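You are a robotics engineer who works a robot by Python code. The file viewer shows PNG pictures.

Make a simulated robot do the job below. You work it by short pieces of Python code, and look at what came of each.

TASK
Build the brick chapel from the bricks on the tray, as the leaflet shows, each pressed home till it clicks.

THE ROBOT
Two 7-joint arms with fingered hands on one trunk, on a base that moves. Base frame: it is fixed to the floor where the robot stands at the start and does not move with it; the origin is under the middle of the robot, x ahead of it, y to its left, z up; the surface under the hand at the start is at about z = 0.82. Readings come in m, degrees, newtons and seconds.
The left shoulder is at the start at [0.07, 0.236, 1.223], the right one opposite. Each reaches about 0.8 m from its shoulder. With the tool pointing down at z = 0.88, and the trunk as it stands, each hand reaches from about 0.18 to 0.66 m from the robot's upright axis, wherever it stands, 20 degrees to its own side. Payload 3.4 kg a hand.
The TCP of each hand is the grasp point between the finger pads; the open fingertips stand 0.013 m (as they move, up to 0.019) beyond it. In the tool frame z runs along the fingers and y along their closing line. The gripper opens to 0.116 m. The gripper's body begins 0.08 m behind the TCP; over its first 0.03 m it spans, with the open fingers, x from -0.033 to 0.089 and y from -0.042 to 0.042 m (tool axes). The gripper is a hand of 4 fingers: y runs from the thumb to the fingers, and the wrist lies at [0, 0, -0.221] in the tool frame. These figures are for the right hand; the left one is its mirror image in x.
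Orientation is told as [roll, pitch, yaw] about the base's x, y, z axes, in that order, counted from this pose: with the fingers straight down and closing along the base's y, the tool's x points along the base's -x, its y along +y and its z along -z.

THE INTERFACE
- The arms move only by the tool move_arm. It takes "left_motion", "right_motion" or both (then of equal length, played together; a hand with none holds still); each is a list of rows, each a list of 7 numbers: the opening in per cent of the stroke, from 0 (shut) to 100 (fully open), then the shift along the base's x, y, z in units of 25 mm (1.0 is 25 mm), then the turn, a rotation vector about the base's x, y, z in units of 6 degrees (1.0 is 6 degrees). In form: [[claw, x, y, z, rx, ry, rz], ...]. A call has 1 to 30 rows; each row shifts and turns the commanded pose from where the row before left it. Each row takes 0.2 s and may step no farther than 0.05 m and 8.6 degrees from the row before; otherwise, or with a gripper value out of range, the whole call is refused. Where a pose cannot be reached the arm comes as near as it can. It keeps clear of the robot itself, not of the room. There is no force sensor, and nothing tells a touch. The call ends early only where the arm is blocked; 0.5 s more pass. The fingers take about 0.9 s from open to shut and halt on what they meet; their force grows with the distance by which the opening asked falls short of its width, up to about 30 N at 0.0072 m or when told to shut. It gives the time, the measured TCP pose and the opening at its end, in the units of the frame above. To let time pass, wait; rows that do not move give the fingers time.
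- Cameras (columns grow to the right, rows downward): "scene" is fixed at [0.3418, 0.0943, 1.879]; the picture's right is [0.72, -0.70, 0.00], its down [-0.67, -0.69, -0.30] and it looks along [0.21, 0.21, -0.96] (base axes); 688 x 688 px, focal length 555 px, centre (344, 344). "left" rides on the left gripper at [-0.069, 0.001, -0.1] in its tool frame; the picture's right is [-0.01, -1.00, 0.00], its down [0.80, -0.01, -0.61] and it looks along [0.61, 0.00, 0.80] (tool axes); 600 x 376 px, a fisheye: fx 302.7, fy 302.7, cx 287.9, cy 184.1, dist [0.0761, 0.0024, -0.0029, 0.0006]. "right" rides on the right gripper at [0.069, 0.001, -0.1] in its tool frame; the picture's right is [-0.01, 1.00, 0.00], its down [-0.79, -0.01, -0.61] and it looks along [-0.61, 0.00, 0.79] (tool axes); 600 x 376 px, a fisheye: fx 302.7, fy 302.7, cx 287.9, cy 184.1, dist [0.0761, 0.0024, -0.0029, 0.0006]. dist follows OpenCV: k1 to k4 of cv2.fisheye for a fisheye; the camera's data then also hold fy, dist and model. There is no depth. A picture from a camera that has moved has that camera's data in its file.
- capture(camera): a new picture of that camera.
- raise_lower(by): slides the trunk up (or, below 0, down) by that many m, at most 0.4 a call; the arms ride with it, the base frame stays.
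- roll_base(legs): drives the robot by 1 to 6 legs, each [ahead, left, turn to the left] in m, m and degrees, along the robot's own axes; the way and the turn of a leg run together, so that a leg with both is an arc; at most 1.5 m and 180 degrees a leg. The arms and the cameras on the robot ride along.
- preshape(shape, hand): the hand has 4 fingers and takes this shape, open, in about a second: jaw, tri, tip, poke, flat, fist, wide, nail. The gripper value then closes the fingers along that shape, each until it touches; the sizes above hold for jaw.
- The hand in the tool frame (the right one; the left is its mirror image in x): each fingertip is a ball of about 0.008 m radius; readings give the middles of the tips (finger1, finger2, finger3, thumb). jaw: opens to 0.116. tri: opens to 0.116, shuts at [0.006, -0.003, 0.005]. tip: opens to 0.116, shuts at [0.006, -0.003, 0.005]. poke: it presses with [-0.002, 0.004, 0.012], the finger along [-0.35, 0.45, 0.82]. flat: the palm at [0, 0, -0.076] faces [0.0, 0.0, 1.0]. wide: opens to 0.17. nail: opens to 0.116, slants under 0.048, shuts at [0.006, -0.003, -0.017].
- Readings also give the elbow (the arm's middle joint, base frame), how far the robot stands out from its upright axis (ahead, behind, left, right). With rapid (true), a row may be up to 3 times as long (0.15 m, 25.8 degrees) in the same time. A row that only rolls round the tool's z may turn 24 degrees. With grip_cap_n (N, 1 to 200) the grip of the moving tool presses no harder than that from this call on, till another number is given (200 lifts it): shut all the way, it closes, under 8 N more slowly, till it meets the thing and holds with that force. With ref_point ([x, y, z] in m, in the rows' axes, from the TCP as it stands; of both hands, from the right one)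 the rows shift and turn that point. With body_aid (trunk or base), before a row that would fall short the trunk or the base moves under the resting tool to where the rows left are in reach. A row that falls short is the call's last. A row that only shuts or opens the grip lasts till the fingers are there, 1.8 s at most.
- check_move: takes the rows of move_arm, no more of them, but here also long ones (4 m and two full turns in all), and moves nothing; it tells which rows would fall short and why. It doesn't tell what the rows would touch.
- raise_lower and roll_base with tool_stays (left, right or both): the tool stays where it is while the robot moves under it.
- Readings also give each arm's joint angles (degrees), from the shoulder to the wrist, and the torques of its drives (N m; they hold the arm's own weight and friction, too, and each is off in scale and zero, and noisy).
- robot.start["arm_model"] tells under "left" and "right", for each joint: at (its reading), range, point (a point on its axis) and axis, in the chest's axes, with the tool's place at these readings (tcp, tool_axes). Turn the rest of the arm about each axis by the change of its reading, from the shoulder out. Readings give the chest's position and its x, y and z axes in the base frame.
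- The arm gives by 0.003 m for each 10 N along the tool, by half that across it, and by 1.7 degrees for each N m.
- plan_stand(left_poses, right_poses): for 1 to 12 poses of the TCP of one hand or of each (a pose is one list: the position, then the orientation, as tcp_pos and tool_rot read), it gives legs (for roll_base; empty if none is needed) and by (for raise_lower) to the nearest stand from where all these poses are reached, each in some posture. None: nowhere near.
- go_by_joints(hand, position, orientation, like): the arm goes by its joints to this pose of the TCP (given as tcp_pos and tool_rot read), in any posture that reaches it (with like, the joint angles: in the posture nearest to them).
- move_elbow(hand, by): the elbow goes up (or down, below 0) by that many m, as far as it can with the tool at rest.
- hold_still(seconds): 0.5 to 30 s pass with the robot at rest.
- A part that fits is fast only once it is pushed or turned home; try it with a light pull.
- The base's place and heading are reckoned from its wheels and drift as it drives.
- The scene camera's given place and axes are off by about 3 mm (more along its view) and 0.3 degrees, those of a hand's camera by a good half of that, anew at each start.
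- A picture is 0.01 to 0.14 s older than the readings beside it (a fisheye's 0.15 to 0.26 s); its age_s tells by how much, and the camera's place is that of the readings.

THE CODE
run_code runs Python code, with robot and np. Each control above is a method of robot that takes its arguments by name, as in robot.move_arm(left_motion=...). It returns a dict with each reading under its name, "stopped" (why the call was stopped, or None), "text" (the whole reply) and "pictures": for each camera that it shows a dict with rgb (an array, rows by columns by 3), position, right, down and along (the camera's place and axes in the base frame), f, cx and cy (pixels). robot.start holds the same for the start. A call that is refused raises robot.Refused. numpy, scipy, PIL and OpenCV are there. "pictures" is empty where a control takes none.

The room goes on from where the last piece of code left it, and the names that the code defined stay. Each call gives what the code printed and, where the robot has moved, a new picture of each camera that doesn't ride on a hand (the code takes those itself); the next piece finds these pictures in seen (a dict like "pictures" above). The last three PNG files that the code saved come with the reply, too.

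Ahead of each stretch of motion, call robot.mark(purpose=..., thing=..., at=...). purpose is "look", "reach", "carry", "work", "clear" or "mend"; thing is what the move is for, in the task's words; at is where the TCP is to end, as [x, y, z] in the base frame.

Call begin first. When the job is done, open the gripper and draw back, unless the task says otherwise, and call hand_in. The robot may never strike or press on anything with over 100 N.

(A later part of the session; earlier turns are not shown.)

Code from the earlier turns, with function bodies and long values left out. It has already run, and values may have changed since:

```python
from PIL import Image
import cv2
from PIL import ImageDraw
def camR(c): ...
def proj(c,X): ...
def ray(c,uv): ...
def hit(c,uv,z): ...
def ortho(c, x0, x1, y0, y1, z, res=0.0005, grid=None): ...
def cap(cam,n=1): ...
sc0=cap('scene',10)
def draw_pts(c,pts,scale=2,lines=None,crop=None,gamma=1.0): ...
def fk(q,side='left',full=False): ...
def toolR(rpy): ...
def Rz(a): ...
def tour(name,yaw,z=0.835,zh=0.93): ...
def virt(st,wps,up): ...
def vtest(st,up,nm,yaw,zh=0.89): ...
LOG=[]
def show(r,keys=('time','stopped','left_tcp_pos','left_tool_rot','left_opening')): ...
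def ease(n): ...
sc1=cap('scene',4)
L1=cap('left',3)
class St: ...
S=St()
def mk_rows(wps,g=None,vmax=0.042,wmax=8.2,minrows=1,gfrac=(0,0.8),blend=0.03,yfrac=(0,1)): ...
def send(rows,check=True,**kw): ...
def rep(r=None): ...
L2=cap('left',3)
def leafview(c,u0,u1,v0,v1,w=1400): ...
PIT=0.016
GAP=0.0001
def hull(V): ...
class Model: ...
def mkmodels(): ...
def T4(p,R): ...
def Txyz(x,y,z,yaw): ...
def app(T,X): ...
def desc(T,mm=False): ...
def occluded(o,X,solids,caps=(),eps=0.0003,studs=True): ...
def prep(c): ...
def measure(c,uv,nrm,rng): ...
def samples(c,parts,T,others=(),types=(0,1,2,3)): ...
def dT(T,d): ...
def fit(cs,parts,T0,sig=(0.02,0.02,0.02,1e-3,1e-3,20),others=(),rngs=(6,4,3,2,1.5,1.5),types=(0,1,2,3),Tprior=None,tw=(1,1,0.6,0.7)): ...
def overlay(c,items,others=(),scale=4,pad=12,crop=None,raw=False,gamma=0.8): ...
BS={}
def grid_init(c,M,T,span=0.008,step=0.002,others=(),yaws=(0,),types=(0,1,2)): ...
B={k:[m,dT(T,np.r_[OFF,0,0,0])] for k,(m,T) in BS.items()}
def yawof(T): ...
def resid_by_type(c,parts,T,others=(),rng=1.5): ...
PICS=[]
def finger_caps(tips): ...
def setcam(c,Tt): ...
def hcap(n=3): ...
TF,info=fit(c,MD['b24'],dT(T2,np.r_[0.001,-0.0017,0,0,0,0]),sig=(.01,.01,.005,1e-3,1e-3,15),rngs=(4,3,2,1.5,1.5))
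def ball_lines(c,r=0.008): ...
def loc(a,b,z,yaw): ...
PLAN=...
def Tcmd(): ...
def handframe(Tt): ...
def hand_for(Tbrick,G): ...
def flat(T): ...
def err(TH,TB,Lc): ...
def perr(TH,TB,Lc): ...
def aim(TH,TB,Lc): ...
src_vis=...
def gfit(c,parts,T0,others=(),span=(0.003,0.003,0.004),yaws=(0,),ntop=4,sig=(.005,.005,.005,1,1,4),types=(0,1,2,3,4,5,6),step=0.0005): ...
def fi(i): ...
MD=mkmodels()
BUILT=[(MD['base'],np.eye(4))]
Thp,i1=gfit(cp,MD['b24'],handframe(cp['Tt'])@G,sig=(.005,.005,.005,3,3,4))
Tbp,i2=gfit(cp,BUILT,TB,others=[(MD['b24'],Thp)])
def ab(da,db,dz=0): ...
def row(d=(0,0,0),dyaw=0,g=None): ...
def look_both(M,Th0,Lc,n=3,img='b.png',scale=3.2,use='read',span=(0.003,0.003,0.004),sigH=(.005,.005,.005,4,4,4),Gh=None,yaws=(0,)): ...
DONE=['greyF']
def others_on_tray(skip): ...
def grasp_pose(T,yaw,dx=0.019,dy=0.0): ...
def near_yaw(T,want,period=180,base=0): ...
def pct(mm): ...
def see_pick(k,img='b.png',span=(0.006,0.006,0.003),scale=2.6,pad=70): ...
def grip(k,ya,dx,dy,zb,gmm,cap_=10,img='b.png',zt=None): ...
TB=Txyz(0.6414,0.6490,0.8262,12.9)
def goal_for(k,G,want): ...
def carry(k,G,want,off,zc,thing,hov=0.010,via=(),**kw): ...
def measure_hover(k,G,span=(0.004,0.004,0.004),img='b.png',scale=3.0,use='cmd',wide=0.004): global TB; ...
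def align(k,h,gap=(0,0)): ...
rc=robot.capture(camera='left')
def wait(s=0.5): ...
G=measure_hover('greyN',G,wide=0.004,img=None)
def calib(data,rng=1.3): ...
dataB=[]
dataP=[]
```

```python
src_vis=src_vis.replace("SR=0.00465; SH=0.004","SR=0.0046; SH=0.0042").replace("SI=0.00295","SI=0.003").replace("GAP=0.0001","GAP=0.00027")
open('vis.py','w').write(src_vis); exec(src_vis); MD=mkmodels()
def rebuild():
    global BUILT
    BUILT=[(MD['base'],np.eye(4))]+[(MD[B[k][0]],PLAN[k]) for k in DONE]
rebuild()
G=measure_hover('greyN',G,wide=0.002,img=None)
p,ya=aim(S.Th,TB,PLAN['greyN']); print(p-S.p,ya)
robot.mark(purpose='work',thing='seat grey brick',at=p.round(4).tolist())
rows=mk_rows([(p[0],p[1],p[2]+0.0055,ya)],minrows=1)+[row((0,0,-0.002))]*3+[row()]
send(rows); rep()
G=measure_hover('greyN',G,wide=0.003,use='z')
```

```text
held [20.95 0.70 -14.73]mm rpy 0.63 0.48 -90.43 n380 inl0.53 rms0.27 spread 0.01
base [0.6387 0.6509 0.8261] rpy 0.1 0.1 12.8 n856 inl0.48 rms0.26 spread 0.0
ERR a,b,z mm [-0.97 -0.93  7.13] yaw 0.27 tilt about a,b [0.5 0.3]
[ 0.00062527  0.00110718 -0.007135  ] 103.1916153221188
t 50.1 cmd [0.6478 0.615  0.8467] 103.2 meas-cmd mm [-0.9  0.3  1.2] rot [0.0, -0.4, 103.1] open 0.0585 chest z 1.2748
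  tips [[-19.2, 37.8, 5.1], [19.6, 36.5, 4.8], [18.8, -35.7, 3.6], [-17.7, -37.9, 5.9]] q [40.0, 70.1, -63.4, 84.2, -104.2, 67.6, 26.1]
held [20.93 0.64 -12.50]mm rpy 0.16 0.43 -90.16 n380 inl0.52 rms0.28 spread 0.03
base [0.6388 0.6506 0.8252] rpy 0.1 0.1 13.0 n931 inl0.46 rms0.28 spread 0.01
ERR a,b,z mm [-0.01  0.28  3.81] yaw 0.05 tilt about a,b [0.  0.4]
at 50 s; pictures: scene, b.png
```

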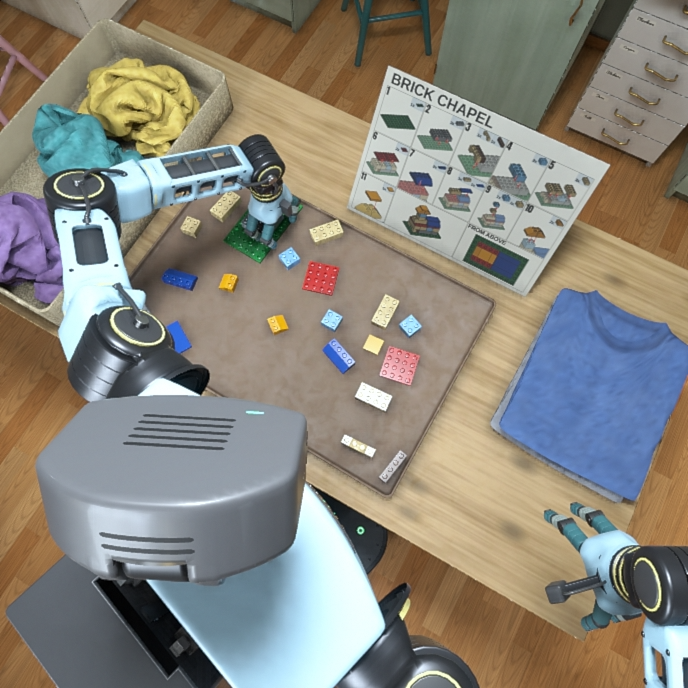

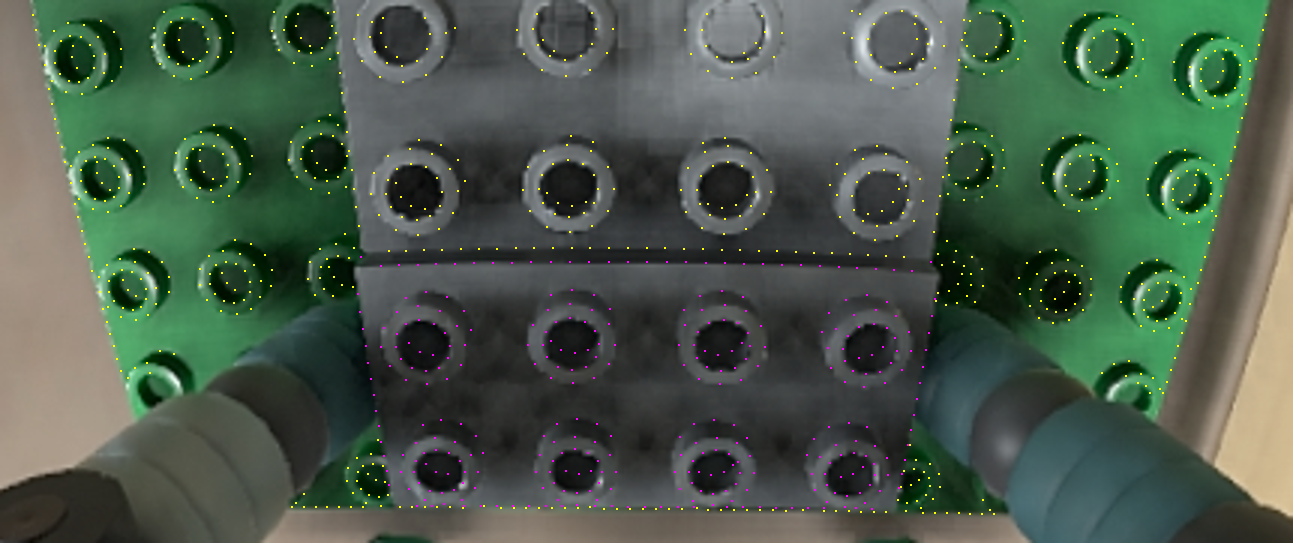

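```python
def press(k,gopen,depth=0.0,dx=0.019,dy=0.0,ya=None,gp=0,comp=(0.0005,0.0015),thing='brick',img='b.png',release=True,clear=0.0265):
    M=MD[B[k][0]]; home=flat(TB)@PLAN[k]; top=home[2,3]+M.h; ya=S.yaw if ya is None else ya
    p=grasp_pose(home,ya,dx,dy)
    robot.mark(purpose='work',thing='press '+thing+' home',at=[round(p[0],4),round(p[1],4),round(top+0.004,4)])
    rows=[row(g=pct(gopen))] if release else []
    if rows: S.g=pct(gopen)
    rows+=mk_rows([(p[0],p[1],top+clear,ya)],minrows=2)+[row(g=gp)]
    send(rows)
    rows=mk_rows([(p[0]+comp[0],p[1]+comp[1],top+0.004-depth,ya)],minrows=4)+[row()]
    send(rows); rep()
    return check_seat(k,img)
def check_seat(k,img='b.png',use='read',scale=2.8):
    M=MD[B[k][0]]; c=hcap(); setcam(c,T4(c['read'][:3,3],S.R)); home=flat(TB)@PLAN[k]
    Tb,i2=gfit(c,BUILT,TB,others=[(M,home)],sig=(.005,.005,.005,1.5,1.5,3),span=(0.005,0.005,0.003),yaws=(-1,0,1))
    Th,i1=gfit(c,M,dT(Tb@PLAN[k],np.r_[0,0,0.001,0,0,0]),sig=(.003,.003,.005,4,4,3),span=(0.002,0.002,0.003))
    print('brick',fi(i1),'base',desc(Tb),fi(i2)); perr(Th,Tb,PLAN[k])
    if img: overlay(c,[(M,Th),(BUILT,Tb)],scale=scale,pad=10).save(img)
    return Tb
Tb=press('greyN',74,thing='grey brick'); print(S.r['left_joint torques'])
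```

```text
t 56.5 cmd [0.6473 0.618  0.8548] 103.2 meas-cmd mm [ 2.8 -2.7  8.3] rot [-0.5, -0.8, 102.9] open 0.0001 chest z 1.2717
  tips [[-19.4, 5.6, 3.5], [19.1, 3.7, 3.5], [19.6, -3.9, 2.5], [-18.0, -1.0, 1.8]] q [43.8, 71.7, -66.3, 85.6, -103.2, 68.4, 26.6]
brick n198 inl0.53 rms0.30 spread 0.19 base [0.6381 0.6494 0.8252] rpy -0.4 0.6 13.1 n984 inl0.48 rms0.26 spread 0.0
ERR a,b,z mm [ 0.4  -0.39  0.7 ] yaw 0.46 tilt about a,b [-1.1 -0.8]
[-1.85, 5.02, -1.98, -0.1, 0.18, 0.61, 0.16]
at 57 s; pictures: scene, b.png
```

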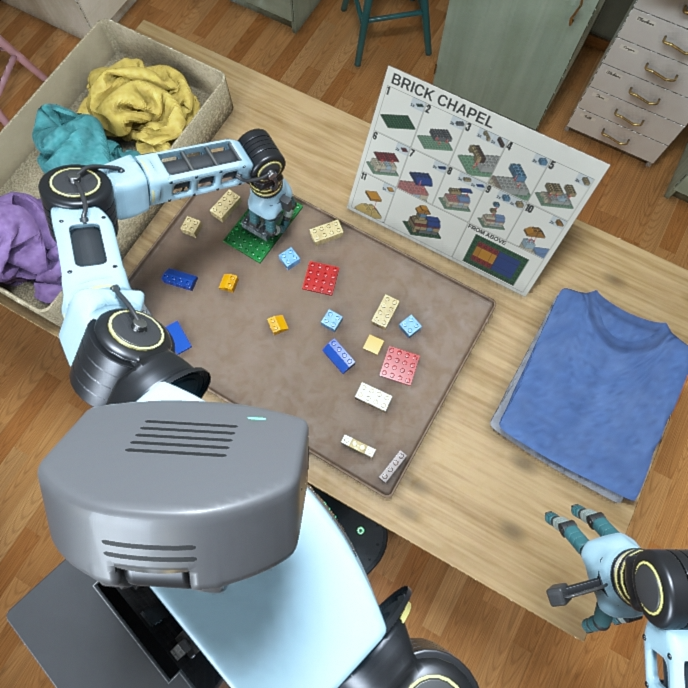

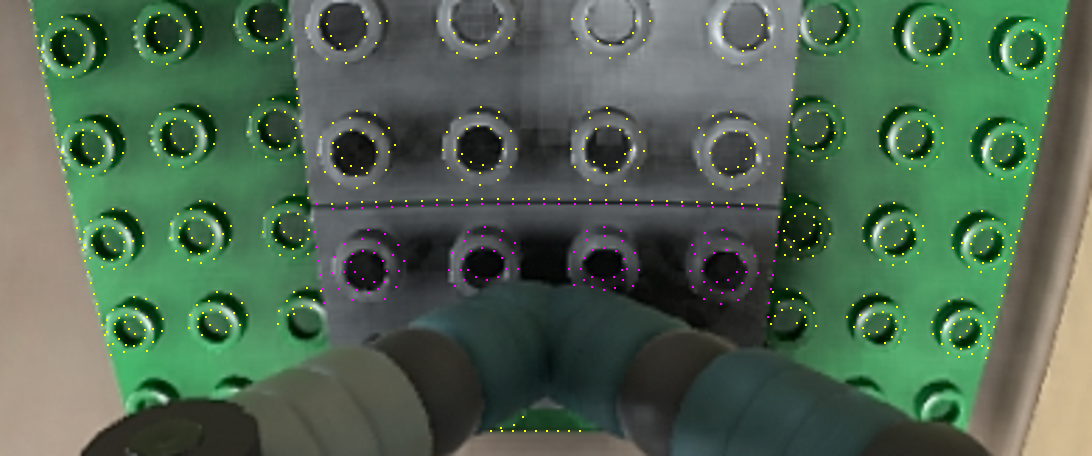

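```python
send([row((0,0,-0.002))]*2+[row()]); rep()
Tb=check_seat('greyN')
a=draw_pts(PICS[-2],None,4,crop=(170,20,410,130),gamma=0.7); b=draw_pts(PICS[-1],None,4,crop=(170,20,410,130),gamma=0.7)
I=Image.new('RGB',(960,880)); I.paste(a,(0,0)); I.paste(b,(0,440)); I.save('b.png')
```

```text
t 57.2 cmd [0.6473 0.618  0.8508] 103.2 meas-cmd mm [ 2.6 -2.7 11.9] rot [-0.6, -1.0, 102.9] open 0.0001 chest z 1.2732
  tips [[-19.3, 6.4, 1.9], [19.1, 3.7, 3.5], [19.6, -3.9, 2.5], [-18.0, -1.0, 1.8]] q [43.8, 71.5, -66.4, 85.4, -103.4, 68.3, 26.6]
brick n200 inl0.54 rms0.27 spread 0.02 base [0.6379 0.6494 0.8250] rpy -0.5 0.7 13.0 n973 inl0.47 rms0.26 spread 0.03
ERR a,b,z mm [ 0.34 -0.45  0.4 ] yaw 0.39 tilt about a,b [-1.1 -0.8]
at 57 s; pictures: scene, b.png
```

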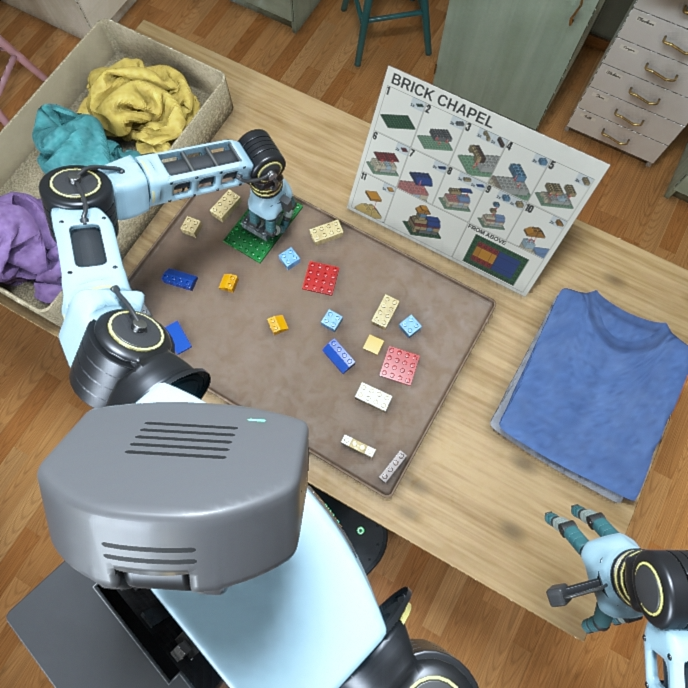

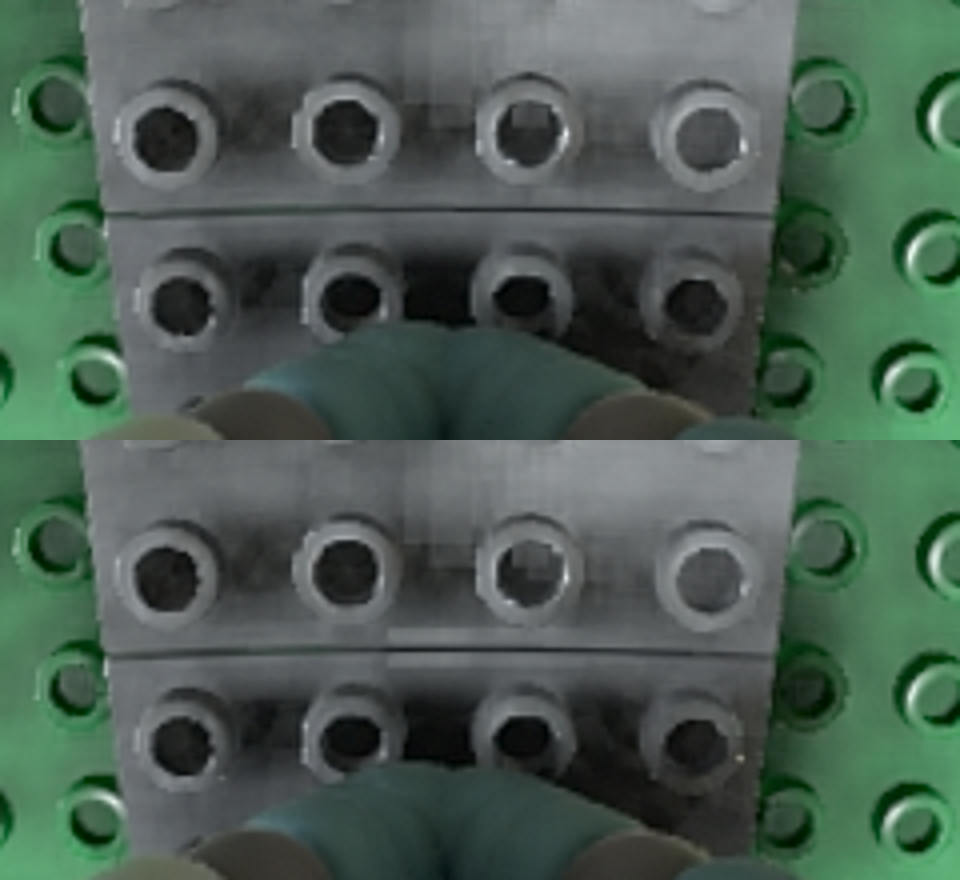

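```python
DONE.append('greyN'); rebuild(); TB=Txyz(0.6387,0.6507,0.8260,12.9)
def tri(obs):
    A=np.zeros((3,3)); b=np.zeros(3)
    for c,uv,off in obs:
        d=ray(c,[uv])[0]; o=np.array(c['position'])+off; Pm=np.eye(3)-np.outer(d,d); A+=Pm; b+=Pm@o
    return np.linalg.solve(A,b)
o8=np.array([0.007,0.008,0])
print('basket corner',tri([(sc0,(70,322),o8),(L1,(209,250),0)]))
for z in (0.90,0.93,0.96): print(z,'scene rim',(hit(sc0,[[231,105],[160,210],[75,320]],z)+o8).round(3)[:,:2].tolist(),'L1',hit(L1,[[72,2],[150,150],[208,245]],z).round(3)[:,:2].tolist())
A=ortho(L1,0.24,0.50,0.60,0.86,0.83,0.0004,0.02)
Bq=ortho(sc1,0.24-0.007,0.50-0.007,0.60-0.008,0.86-0.008,0.83,0.0004,None)
Image.fromarray(np.hstack([A,Bq[:A.shape[0]]])).save('a.png')
```

```text
basket corner [0.21917848 0.72603157 0.92005495]
0.9 scene rim [[0.759, 0.869], [0.492, 0.776], [0.232, 0.704]] L1 [[0.644, 0.891], [0.409, 0.822], [0.189, 0.761]]
0.93 scene rim [[0.746, 0.846], [0.488, 0.755], [0.236, 0.686]] L1 [[0.643, 0.869], [0.427, 0.805], [0.224, 0.749]]
0.96 scene rim [[0.734, 0.822], [0.483, 0.735], [0.239, 0.667]] L1 [[0.643, 0.847], [0.445, 0.789], [0.258, 0.737]]
at 57 s; pictures: a.png
```

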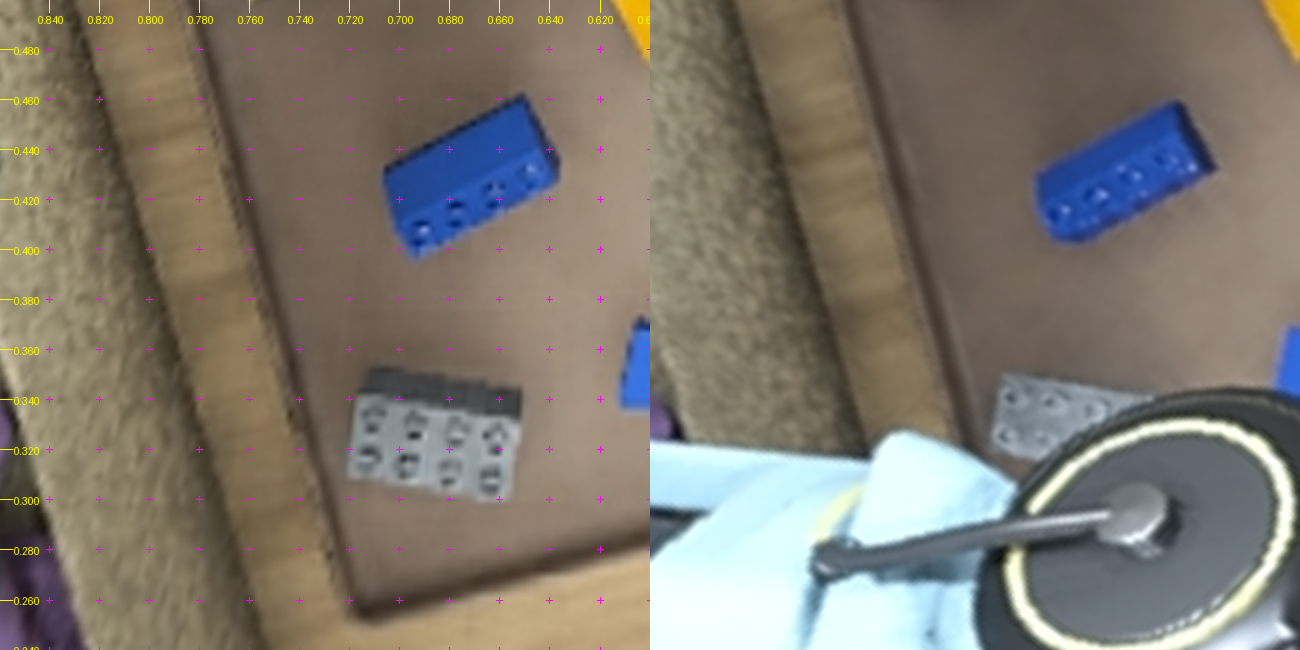

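```python
def reach(k,want,base,dx,gmm,zc,thing,zh=0.868,via=(),dy=0.0,period=180,lift=None,**kw):
    T=B[k][1]; ya=near_yaw(T,want,period,base); p=grasp_pose(T,ya,dx,dy)
    robot.mark(purpose='reach',thing=thing,at=[round(p[0],4),round(p[1],4),0.842])
    lift=zc if lift is None else lift
    rows=mk_rows([(S.p[0],S.p[1],lift,None),*via,(p[0],p[1],zc,None),(p[0],p[1],zh,ya)],g=pct(gmm),gfrac=kw.pop('gfrac',(0.25,0.85)),yfrac=kw.pop('yfrac',(0.2,0.95)),blend=kw.pop('blend',0.025))
    send(rows+[row(g=pct(gmm))]); rep()
    c,T=see_pick(k,**kw); return near_yaw(T,ya,period,base)
ya=reach('greyL',171,90,0.019,76,0.895,'grey 2x4 brick',pad=120,scale=2)
```

```text
t 60.3 cmd [0.3485 0.6784 0.868 ] 170.8 meas-cmd mm [-1.9  0.2 -0.9] rot [0.0, 0.1, 170.7] open 0.078 chest z 1.2752
  tips [[-18.4, 44.7, 4.7], [19.4, 45.4, 5.3], [19.0, -45.8, 5.4], [-18.4, -47.2, 4.0]] q [29.7, 119.6, -97.1, 120.3, -95.4, 23.5, 82.9]
greyL [0.3270 0.6839 0.8262] rpy 0.1 0.0 80.7 n380 inl0.63 rms0.24 spread 0.0 shift [-2.7  2.5  1.2]
at 60 s; pictures: scene, b.png
```

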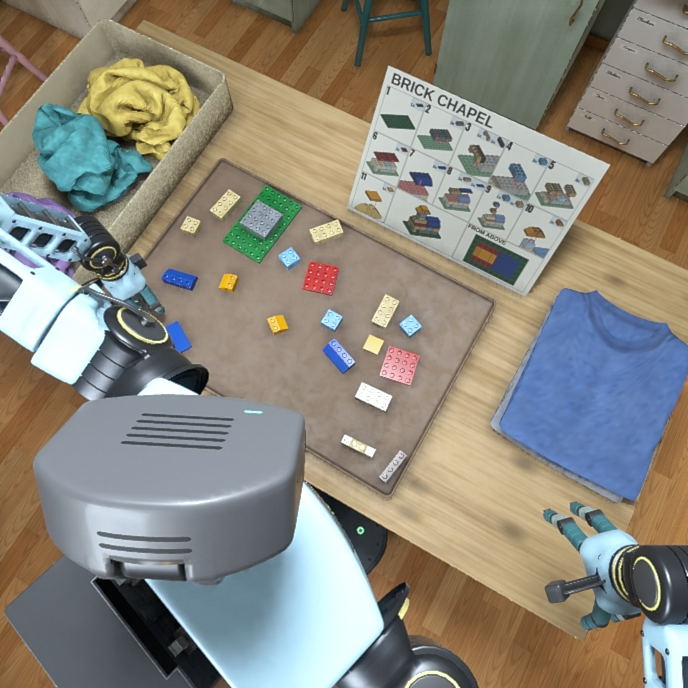

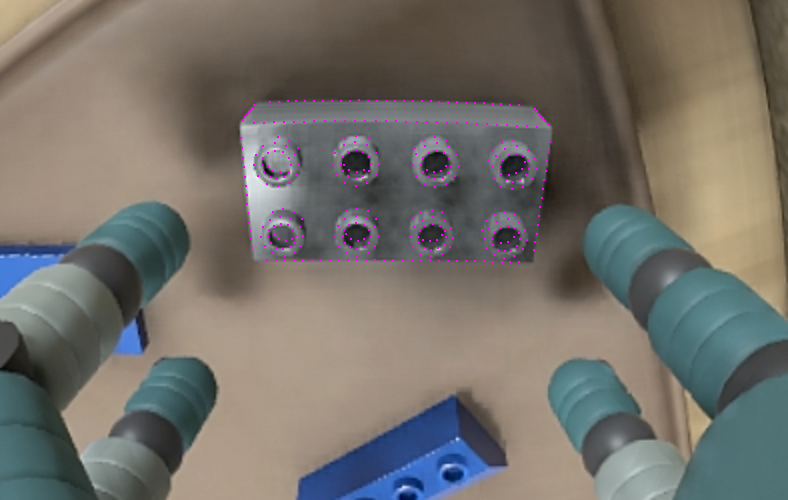

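```python
def carry(k,G,want,off,zc,thing,hov=0.010,via=(),lift=None,**kw):
    p,ya=goal_for(k,G,want); q=p+ab(*off)
    robot.mark(purpose='carry',thing=thing,at=p.round(4).tolist())
    send(mk_rows([(S.p[0],S.p[1],zc if lift is None else lift,None),*via,(q[0],q[1],zc,None),(q[0],q[1],q[2]+hov,ya)],yfrac=kw.pop('yfrac',(0.1,0.85)),blend=kw.pop('blend',0.02))+[row()]); rep()
    return measure_hover(k,G,**kw)
G=grip('greyL',ya,0.0195,0,0.0165,59,img=None)
assert abs(G[0,3]-0.0195)<0.004 and abs(G[2,3]+0.0165)<0.004
G=carry('greyL',G,193,(5,0),0.895,'grey 2x4 brick',wide=0.005)
```

```text
t 62.9 cmd [0.3463 0.6808 0.8427] 170.7 meas-cmd mm [-0.9 -0.5 -0. ] rot [-0.1, -0.1, 170.6] open 0.0503 chest z 1.2753
  tips [[-18.5, 36.0, 5.4], [19.5, 28.2, 4.1], [19.1, -28.1, 3.7], [-18.1, -35.6, 5.4]] q [29.2, 114.7, -98.9, 116.2, -98.5, 21.3, 85.8]
in hand [19.31 -0.00 -17.46]mm rpy 0.34 0.16 -90.27 n376 inl0.56 rms0.28 spread 0.0
t 66.3 cmd [0.7092 0.6669 0.8599] 193.2 meas-cmd mm [-2.4 -1.8 -0.4] rot [0.1, 0.1, -166.9] open 0.0514 chest z 1.2736
  tips [[-18.6, 35.6, 4.8], [18.5, 31.1, 4.8], [18.8, -30.8, 4.0], [-18.1, -35.7, 4.5]] q [50.4, 58.3, -63.4, 57.5, -102.5, 72.5, 99.6]
held [19.54 0.08 -18.08]mm rpy 0.18 0.12 -90.21 n372 inl0.54 rms0.27 spread 0.0
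base [0.6366 0.6496 0.8254] rpy 0.0 0.0 12.5 n442 inl0.56 rms0.31 spread 0.02
ERR a,b,z mm [ 7.01  0.88 10.03] yaw 0.41 tilt about a,b [-0.1  0.2]
at 66 s; pictures: scene, b.png
```

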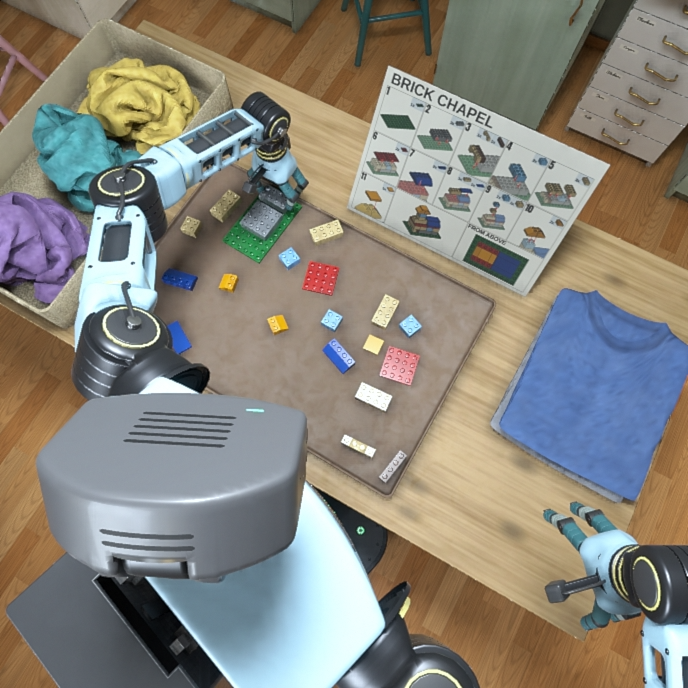

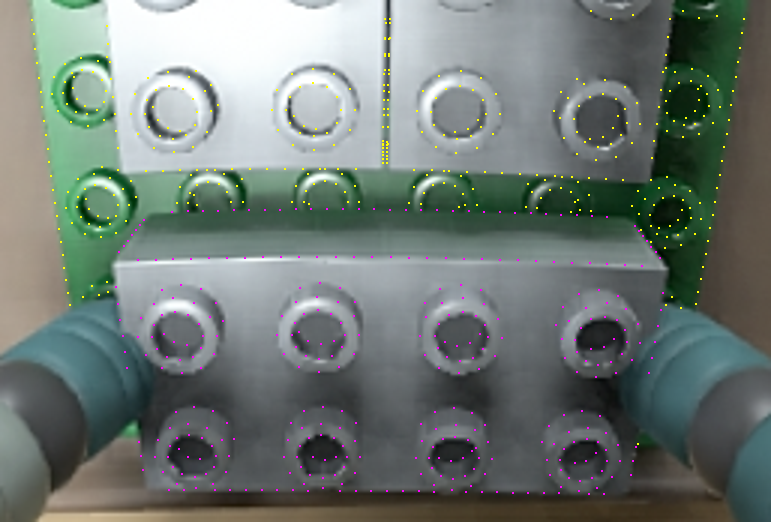

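```python
def seat(k,thing,push=0.001,img='b.png',h=0.0062):
    p,ya=aim(S.Th,TB,PLAN[k])
    robot.mark(purpose='work',thing='set '+thing+' on its studs',at=p.round(4).tolist())
    rows=mk_rows([(p[0],p[1],p[2]+h,ya)],minrows=2)+[row((0,0,-0.0006))]+[row((0,0,-(h-0.0006-push)/2))]*2+[row()]
    send(rows); rep()
    Gn=measure_hover(k,S.G,wide=0.003,use='z',img=img)
    db,dy,tl=err(S.Th,TB,PLAN[k]); ok=np.hypot(db[0],db[1])<0.0009 and abs(dy)<1.0 and db[2]<0.0046 and np.abs(tl).max()<3.5
    print('aligned' if ok else 'NOT ALIGNED'); return ok
if seat('greyL','grey brick',img=None):
    Tb=press('greyL',74,depth=0.003,thing='grey brick',comp=(0.0005,0.0005))
```

```text
t 67.8 cmd [0.7025 0.6644 0.8508] 192.8 meas-cmd mm [ 1.1 -2.4 -0.2] rot [0.0, 0.0, -167.5] open 0.0581 chest z 1.2736
  tips [[-19.6, 38.6, 4.1], [18.6, 35.3, 5.2], [18.9, -35.5, 3.4], [-19.0, -38.2, 4.9]] q [49.1, 58.6, -63.7, 58.5, -102.4, 71.3, 99.7]
held [19.96 0.15 -15.99]mm rpy 0.80 0.15 -89.88 n380 inl0.53 rms0.27 spread 0.0
base [0.6357 0.6492 0.8253] rpy -0.2 0.5 12.7 n562 inl0.62 rms0.27 spread 0.0
ERR a,b,z mm [ 0.52 -0.04  3.25] yaw 0.17 tilt about a,b [0.  0.3]
aligned
t 74.1 cmd [0.7016 0.6644 0.8519] 192.8 meas-cmd mm [-3.3  3.7 12.8] rot [-0.4, -0.3, -167.6] open 0.0 chest z 1.2756
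  tips [[-19.7, 5.4, 5.4], [19.1, 2.2, 3.0], [19.4, -5.1, 3.9], [-19.3, -0.8, 0.6]] q [50.2, 59.0, -63.3, 58.1, -102.5, 73.2, 98.8]
brick n172 inl0.56 rms0.26 spread 0.0 base [0.6352 0.6474 0.8262] rpy -0.4 -0.3 12.8 n548 inl0.56 rms0.29 spread 0.01
ERR a,b,z mm [ 0.85 -0.11  0.26] yaw -0.16 tilt about a,b [ 0.  -1.7]
at 74 s; pictures: scene, b.png
```

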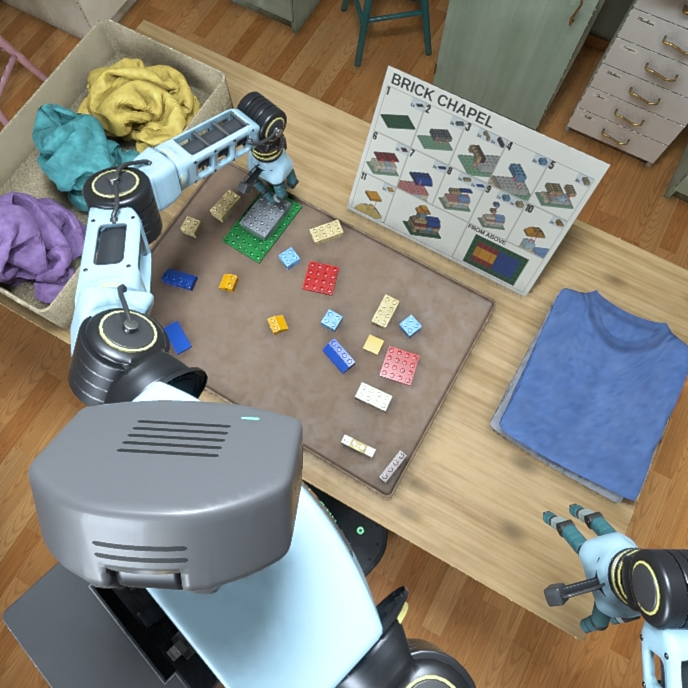

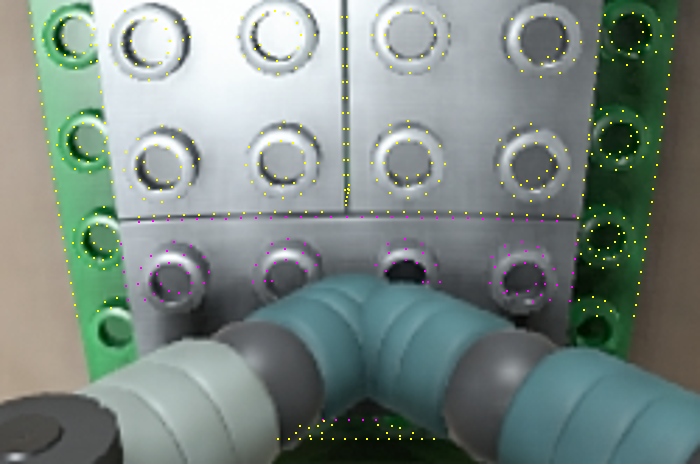

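```python
DONE.append('greyL'); rebuild(); TB=Txyz(0.6365,0.6490,0.8257,12.7)
cN=[c for c in PICS if abs(c['cmd'][0,3]-0.4014)<0.001][0]; cL=[c for c in PICS if abs(c['cmd'][0,3]-0.3485)<0.001][0]
# rim seen from several places, in tray axes (u ahead, v left)
def strip(c,u0,u1,v0,v1,z,res=0.0002,off=np.zeros(3)):
    U,V=np.meshgrid(np.arange(u1,u0,-res),np.arange(v1,v0,-res),indexing='ij'); X=np.c_[U.ravel(),V.ravel(),np.full(U.size,z)]@Rz(15.2).T-off
    uv=proj(c,X).astype(np.float32); im=cv2.remap(c['rgb'],uv[:,0].reshape(U.shape),uv[:,1].reshape(U.shape),cv2.INTER_CUBIC)
    I=Image.fromarray((255*(im/255.)**0.65).astype(np.uint8)); d=ImageDraw.Draw(I)
    for u in np.arange(np.ceil(u0/0.01)*0.01,u1,0.01): r=(u1-u)/res; d.line([(0,r),(8,r)],fill=(255,255,0)); d.text((10,r-5),'%.2f'%u,fill=(255,255,0))
    for v in np.arange(np.ceil(v0/0.01)*0.01,v1,0.01): r=(v1-v)/res; d.line([(r,0),(r,8)],fill=(255,255,0)); d.text((r-10,10),'%.2f'%v,fill=(255,255,0))
    cp=Rz(-15.2)@(np.array(c['position'])+off); print('cam',cp.round(3))
    return np.array(I)
ims=[strip(c,0.83,0.91,-0.07,0.0,0.8257,off=o) for c,o in ((PICS[0],np.zeros(3)),(L2,np.zeros(3)),(sc0,np.array([0.005,0.005,0])))]
ims2=[strip(c,0.41,0.49,0.55,0.62,0.8257,off=o) for c,o in ((cL,np.zeros(3)),(L1,np.zeros(3)))]+[strip(cN,0.41,0.49,0.11,0.18,0.8257)]
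h=min(i.shape[0] for i in ims+ims2); w=min(i.shape[1] for i in ims+ims2)
Image.fromarray(np.vstack([np.hstack([i[:h,:w] for i in ims]),np.hstack([i[:h,:w] for i in ims2])])).save('a.png')
```

```text
cam [0.782 0.08  0.968]
cam [0.805 0.263 1.169]
cam [0.361 0.005 1.879]
cam [0.451 0.591 0.967]
cam [0.779 0.416 1.29 ]
cam [0.516 0.161 0.969]
at 74 s; pictures: a.png
```

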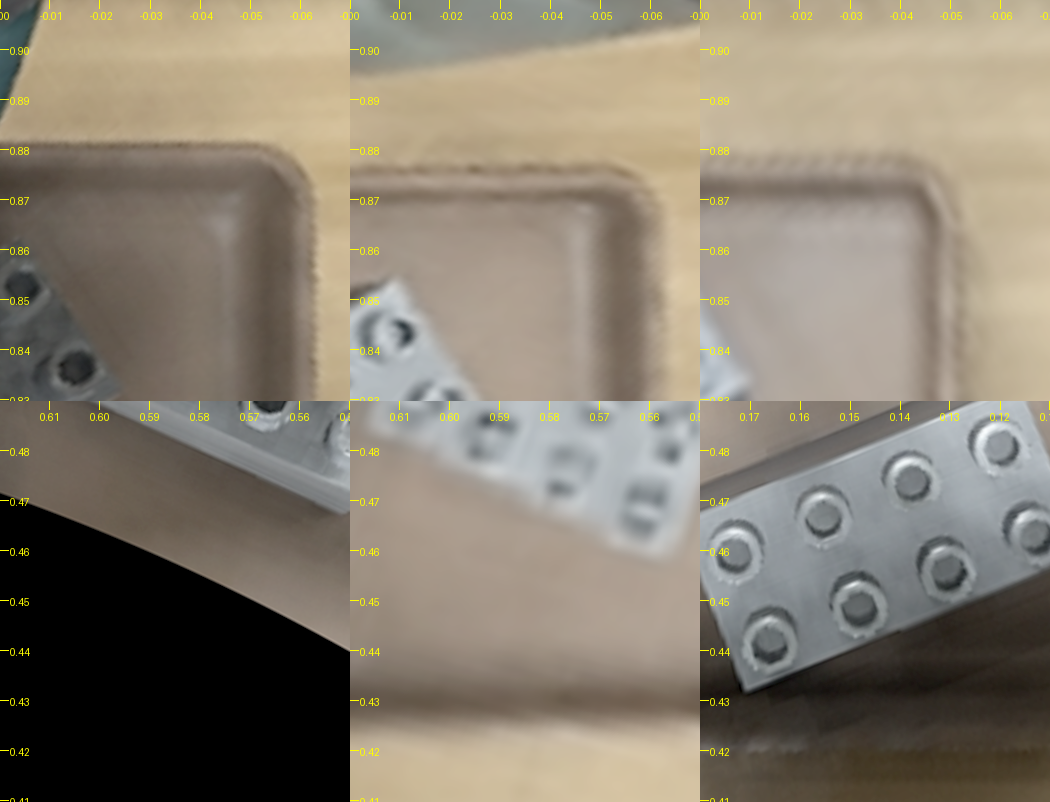

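```python
# refresh the scene-to-arm offset from the bricks seen so far
pairs=[(BS['greyF'][1][:2,3],np.array([0.7848,0.2400])),(BS['greyN'][1][:2,3],np.array([0.4151,0.2640])),(BS['base'][1][:2,3],np.array([0.6420,0.6464]))]
def refit_offsets():
    A=np.array([p[0] for p in pairs]); Bq=np.array([p[1] for p in pairs]); a0,b0=A.mean(0),Bq.mean(0)
    za=(A-a0)@[1,1j]; zb=(Bq-b0)@[1,1j]; s=(np.conj(za)*zb).sum()/(np.abs(za)**2).sum()
    print('scale',abs(s).round(4),'rot',np.degrees(np.angle(s)).round(2),'res',(np.abs(zb-s*za)*1000).round(1))
    for k,(m,T) in BS.items():
        if k in DONE or k=='base': continue
        z=s*((T[:2,3]-a0)@[1,1j]); B[k][1]=Txyz(b0[0]+z.real,b0[1]+z.imag,0.8258,yawof(T)+np.degrees(np.angle(s)))
refit_offsets(); print(desc(B['brown'][1]))
ya=reach('brown',-84,90,0.019,71,0.90,'brown 1x4 brick',pad=130,scale=2,yfrac=(0.06,0.98),via=[(0.60,0.36,0.92,None)],blend=0.05)
```

```text
scale 1.0053 rot -0.51 res [1.2 1.2 1. ]
[0.4694 0.1027 0.8258] rpy 0.0 0.0 5.5
t 83.5 cmd [0.4676 0.1216 0.868 ] -84.5 meas-cmd mm [ 0.9  0.5 -1.1] rot [-0.1, 0.0, -84.5] open 0.0697 chest z 1.2732
  tips [[-18.6, 44.0, 4.8], [19.4, 42.2, 5.0], [18.9, -43.2, 5.0], [-18.9, -42.5, 4.0]] q [62.9, 9.1, -104.5, 109.4, -121.7, 82.8, -68.5]
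brown [0.4711 0.0987 0.8263] rpy -0.1 -0.0 5.7 n238 inl0.64 rms0.27 spread 0.0 shift [ 1.7 -3.9  0.5]
at 83 s; pictures: scene, b.png
```

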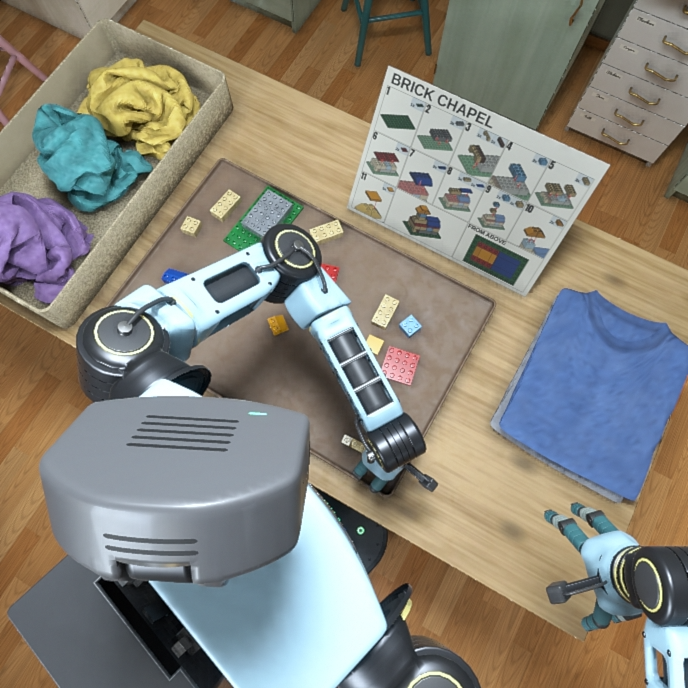

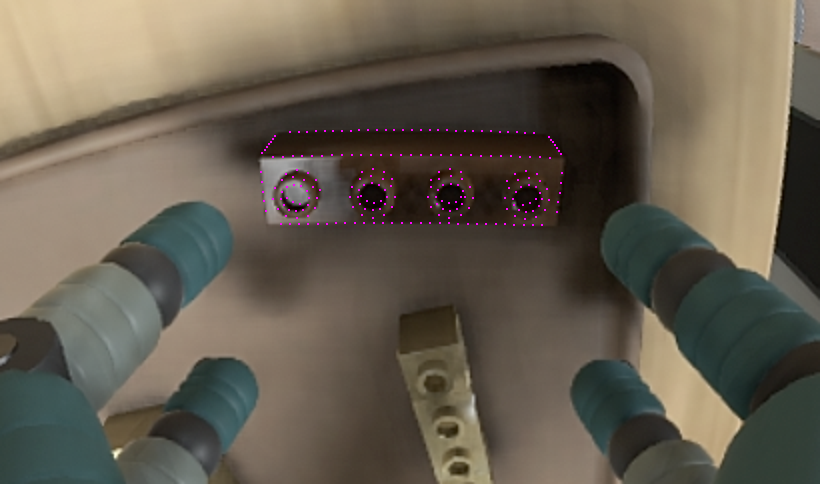

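```python
G=grip('brown',ya,0.0195,0,0.0168,59,img='a.png')
assert abs(G[0,3]-0.0195)<0.0035 and abs(G[2,3]+0.0165)<0.004
TB=Txyz(0.6410,0.6494,0.8260,12.8)
G=carry('brown',G,13,(-5,0),0.895,'brown 1x4 brick',wide=0.005,via=[(0.55,0.38,0.90,None)])
```

```text
t 85.4 cmd [0.4691 0.1181 0.8431] -84.3 meas-cmd mm [-0.1  0.2 -0.3] rot [-0.1, -0.1, -84.4] open 0.0509 chest z 1.2733
  tips [[-18.2, 34.7, 3.6], [18.9, 29.0, 3.8], [19.4, -27.5, 4.5], [-19.1, -34.4, 4.7]] q [61.0, 8.0, -106.4, 105.3, -123.6, 79.9, -69.7]
in hand [19.00 0.01 -16.85]mm rpy 0.17 -0.24 90.26 n232 inl0.58 rms0.29 spread 0.17
t 90.7 cmd [0.5786 0.6353 0.8592] 12.5 meas-cmd mm [-2.8 -0.4 -0.6] rot [-0.2, 0.0, 12.5] open 0.059 chest z 1.2736
  tips [[-18.8, 36.6, 4.7], [19.2, 38.1, 5.5], [18.9, -36.8, 4.8], [-19.5, -38.8, 4.5]] q [58.1, 86.3, -91.6, 98.4, -97.7, 57.2, -63.0]
held [15.45 0.33 -20.23]mm rpy -0.53 -0.12 89.69 n229 inl0.21 rms0.42 spread 5.37
base [0.6424 0.6465 0.8270] rpy 0.4 -0.3 11.9 n770 inl0.56 rms0.28 spread 0.0
ERR a,b,z mm [-9.29  2.73  5.91] yaw 0.37 tilt about a,b [-0.3 -0.2]
at 91 s; pictures: scene, a.png, b.png
```

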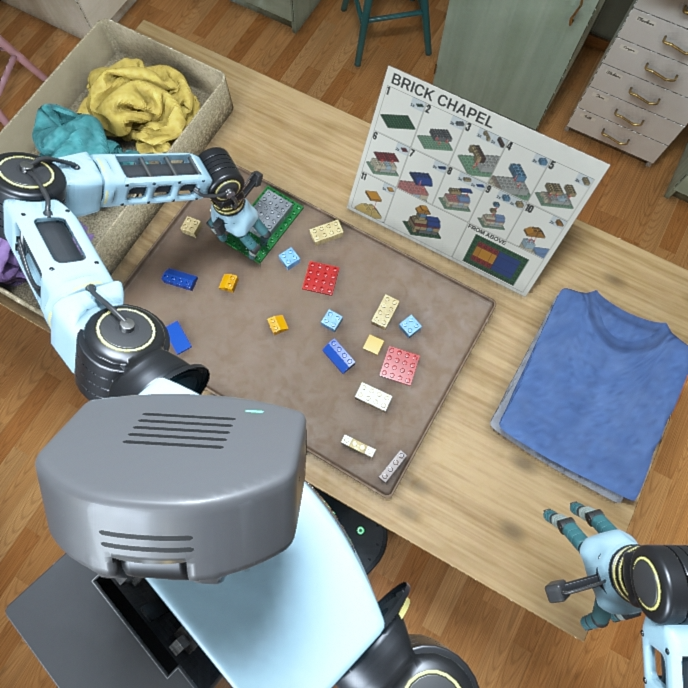

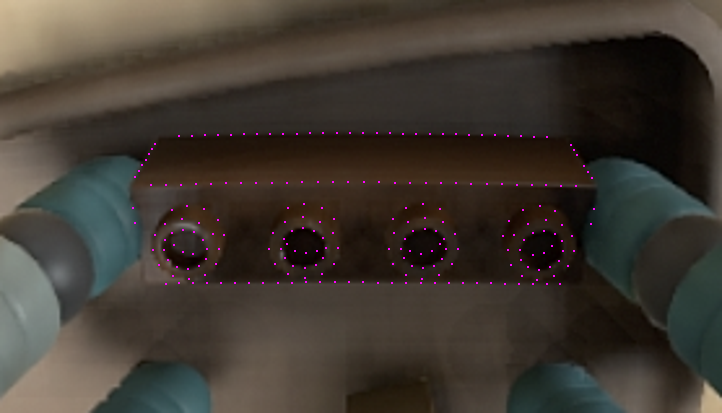

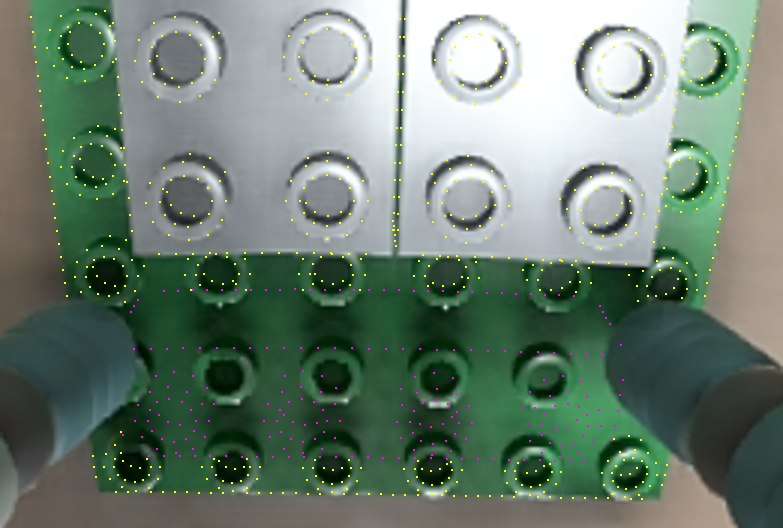

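```python
SC=[]
def scap(n=2):
    c=cap('scene',n); SC.append(c); return c
s=scap(3)
for k in ('brown','arch'):
    m,T=BS[k]; T1,info=fit(s,MD[m],T,sig=(.01,.01,1e-5,1e-3,1e-3,15),rngs=(3,2,2,1.5,1.5),types=(0,1,2)); T0,_=fit(sc0,MD[m],T,sig=(.01,.01,1e-5,1e-3,1e-3,15),rngs=(3,2,2,1.5,1.5),types=(0,1,2))
    print(k,((T1-T0)[:3,3]*1000).round(1),round(yawof(T1)-yawof(T0),1),info['inl'])
c=PICS[-1]; Tb,i2=gfit(c,BUILT,TB,sig=(.005,.005,.005,.7,.7,3)); print(desc(Tb),fi(i2))
def check_built(c,Tb,keys,extra=()):
    for k in keys:
        oth=[(m,Tb@t) for (m,t),kk in zip(BUILT,['base']+DONE) if kk!=k]+list(extra)
        Tg,i=gfit(c,MD[B[k][0]],Tb@PLAN[k],others=oth,sig=(.002,.002,.004,2,2,2),span=(0.001,0.001,0.002))
        if i['n']>60: print(k,fi(i),end=' '); perr(Tg,Tb,PLAN[k])
check_built(c,Tb,['greyF','greyN'])
for l in LOG[-4:]: print(l[0].round(4),round(l[2],1),l[3]['time'],l[3]['left_opening'])
a=draw_pts(sc0,None,8,crop=(335,425,420,500)); b=draw_pts(s,None,8,crop=(335,425,420,500))
I=Image.new('RGB',(a.width*2,a.height)); I.paste(a,(0,0)); I.paste(b,(a.width,0)); I.save('a.png')
```

```text
brown [ 0.4  0.4 -0. ] -0.4 1.2411126826715662
arch [ 0.1 -0.1 -0. ] -0.2 1.2122641509433962
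[0.6424 0.6465 0.8270] rpy 0.5 -0.3 11.9 n988 inl0.52 rms0.28 spread 0.0
greyF n150 inl0.65 rms0.26 spread 0.0 ERR a,b,z mm [-0.11  0.25 -0.18] yaw -0.06 tilt about a,b [0.8 0.3]
greyN n166 inl0.66 rms0.27 spread 1.11 ERR a,b,z mm [-0.47 -0.45 -0.94] yaw 0.38 tilt about a,b [-1.2  0.7]
[0.5162 0.2092 0.9073] 51.0 81.0 0.0587
[0.4676 0.1216 0.868 ] 61.2 83.5 0.0697
[0.4691 0.1181 0.8431] 50.9 85.4 0.0509
[0.5786 0.6353 0.8592] 50.9 90.7 0.059
at 91 s; pictures: a.png
```

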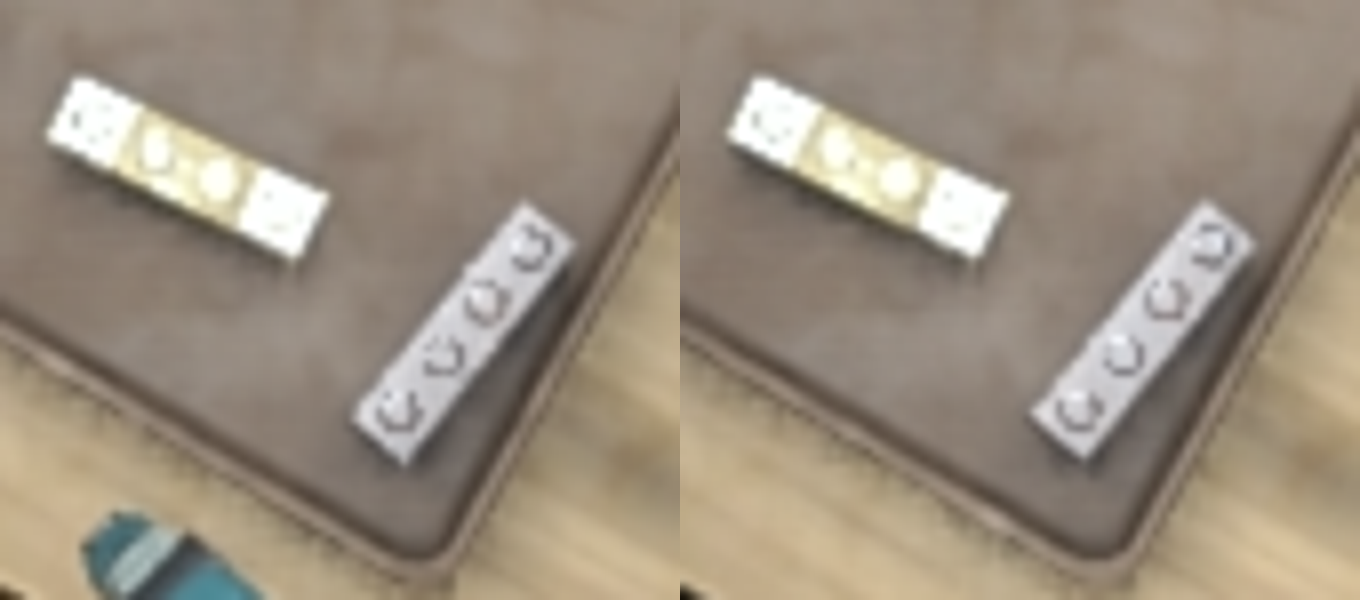

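```python
TB=flat(Tb); TB[2,3]=0.8262
B['brown'][1]=Txyz(0.4714,0.0991,0.8262,5.4)
T=B['brown'][1]; ya=near_yaw(T,-84,180,90); p=grasp_pose(T,ya,0.0195)
robot.mark(purpose='mend',thing='brown 1x4 brick, grip anew',at=[round(p[0],4),round(p[1],4),0.842])
send(mk_rows([(S.p[0]-0.01,S.p[1],0.895,None),(0.55,0.38,0.90,None),(p[0],p[1],0.895,None),(p[0],p[1],0.866,ya)],g=pct(72),yfrac=(0.12,0.95),blend=0.025)+[row(g=pct(72))]); rep()
c,T=see_pick('brown',img=None,span=(0.004,0.004,0.003)); ya=near_yaw(T,-84,180,90)
def in_hand(k,G,img=None):
    m=B[k][0]; c=hcap(); Th,info=gfit(c,MD[m],handframe(c['Tt'])@G,sig=(.005,.005,.005,6,6,5),yaws=(-2,0,2)); Gh=np.linalg.inv(handframe(c['Tt']))@Th
    print('in hand',desc(Gh,True),fi(info))
    if img: overlay(c,[(MD[m],Th)],scale=2.4,pad=50).save(img)
    return Gh,info
G=grip('brown',ya,0.0195,0,0.0158,54,cap_=5,img=None)
robot.mark(purpose='carry',thing='brown 1x4 brick',at=[0.584,0.636,0.849])
send([row((0,0,0.004)),row((0,0,0.007)),row((0,0,0.007)),row()]); rep()
G,info=in_hand('brown',G,'b.png')
```

```text
t 95.7 cmd [0.4696 0.1185 0.866 ] -84.6 meas-cmd mm [-0.6 -1.3 -0.8] rot [-0.1, 0.1, -84.5] open 0.0713 chest z 1.2742
  tips [[-19.0, 43.7, 5.4], [18.8, 42.2, 5.3], [19.4, -43.2, 5.4], [-18.9, -43.5, 5.1]] q [62.3, 8.4, -104.0, 108.2, -121.8, 83.0, -69.2]
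brown [0.4713 0.1006 0.8267] rpy -0.1 -0.0 5.8 n238 inl0.58 rms0.26 spread 0.0 shift [-0.1  1.5  0.5]
t 98.2 cmd [0.4693 0.12   0.8425] -84.2 meas-cmd mm [-1.1 -0.9  0.3] rot [-0.1, 0.0, -84.5] open 0.0514 chest z 1.2742
  tips [[-19.3, 36.3, 5.6], [18.4, 28.1, 4.6], [18.4, -28.9, 4.3], [-18.8, -36.1, 3.8]] q [60.7, 8.5, -106.2, 105.8, -124.0, 80.3, -69.9]
in hand [20.73 -0.03 -17.99]mm rpy -0.80 0.45 90.75 n235 inl0.58 rms0.26 spread 0.16
t 99.3 cmd [0.4693 0.12   0.8605] -84.2 meas-cmd mm [-0.4 -0.8 -0.6] rot [-0.1, 0.1, -84.5] open 0.0506 chest z 1.2742
  tips [[-19.2, 32.7, 5.6], [19.2, 31.5, 5.4], [18.2, -33.1, 4.7], [-19.1, -33.8, 4.7]] q [62.1, 8.8, -104.8, 108.2, -122.4, 82.3, -69.1]
in hand [22.10 0.80 -21.08]mm rpy 0.54 3.55 92.57 n218 inl0.16 rms0.33 spread 3.62
at 99 s; pictures: scene, b.png
```

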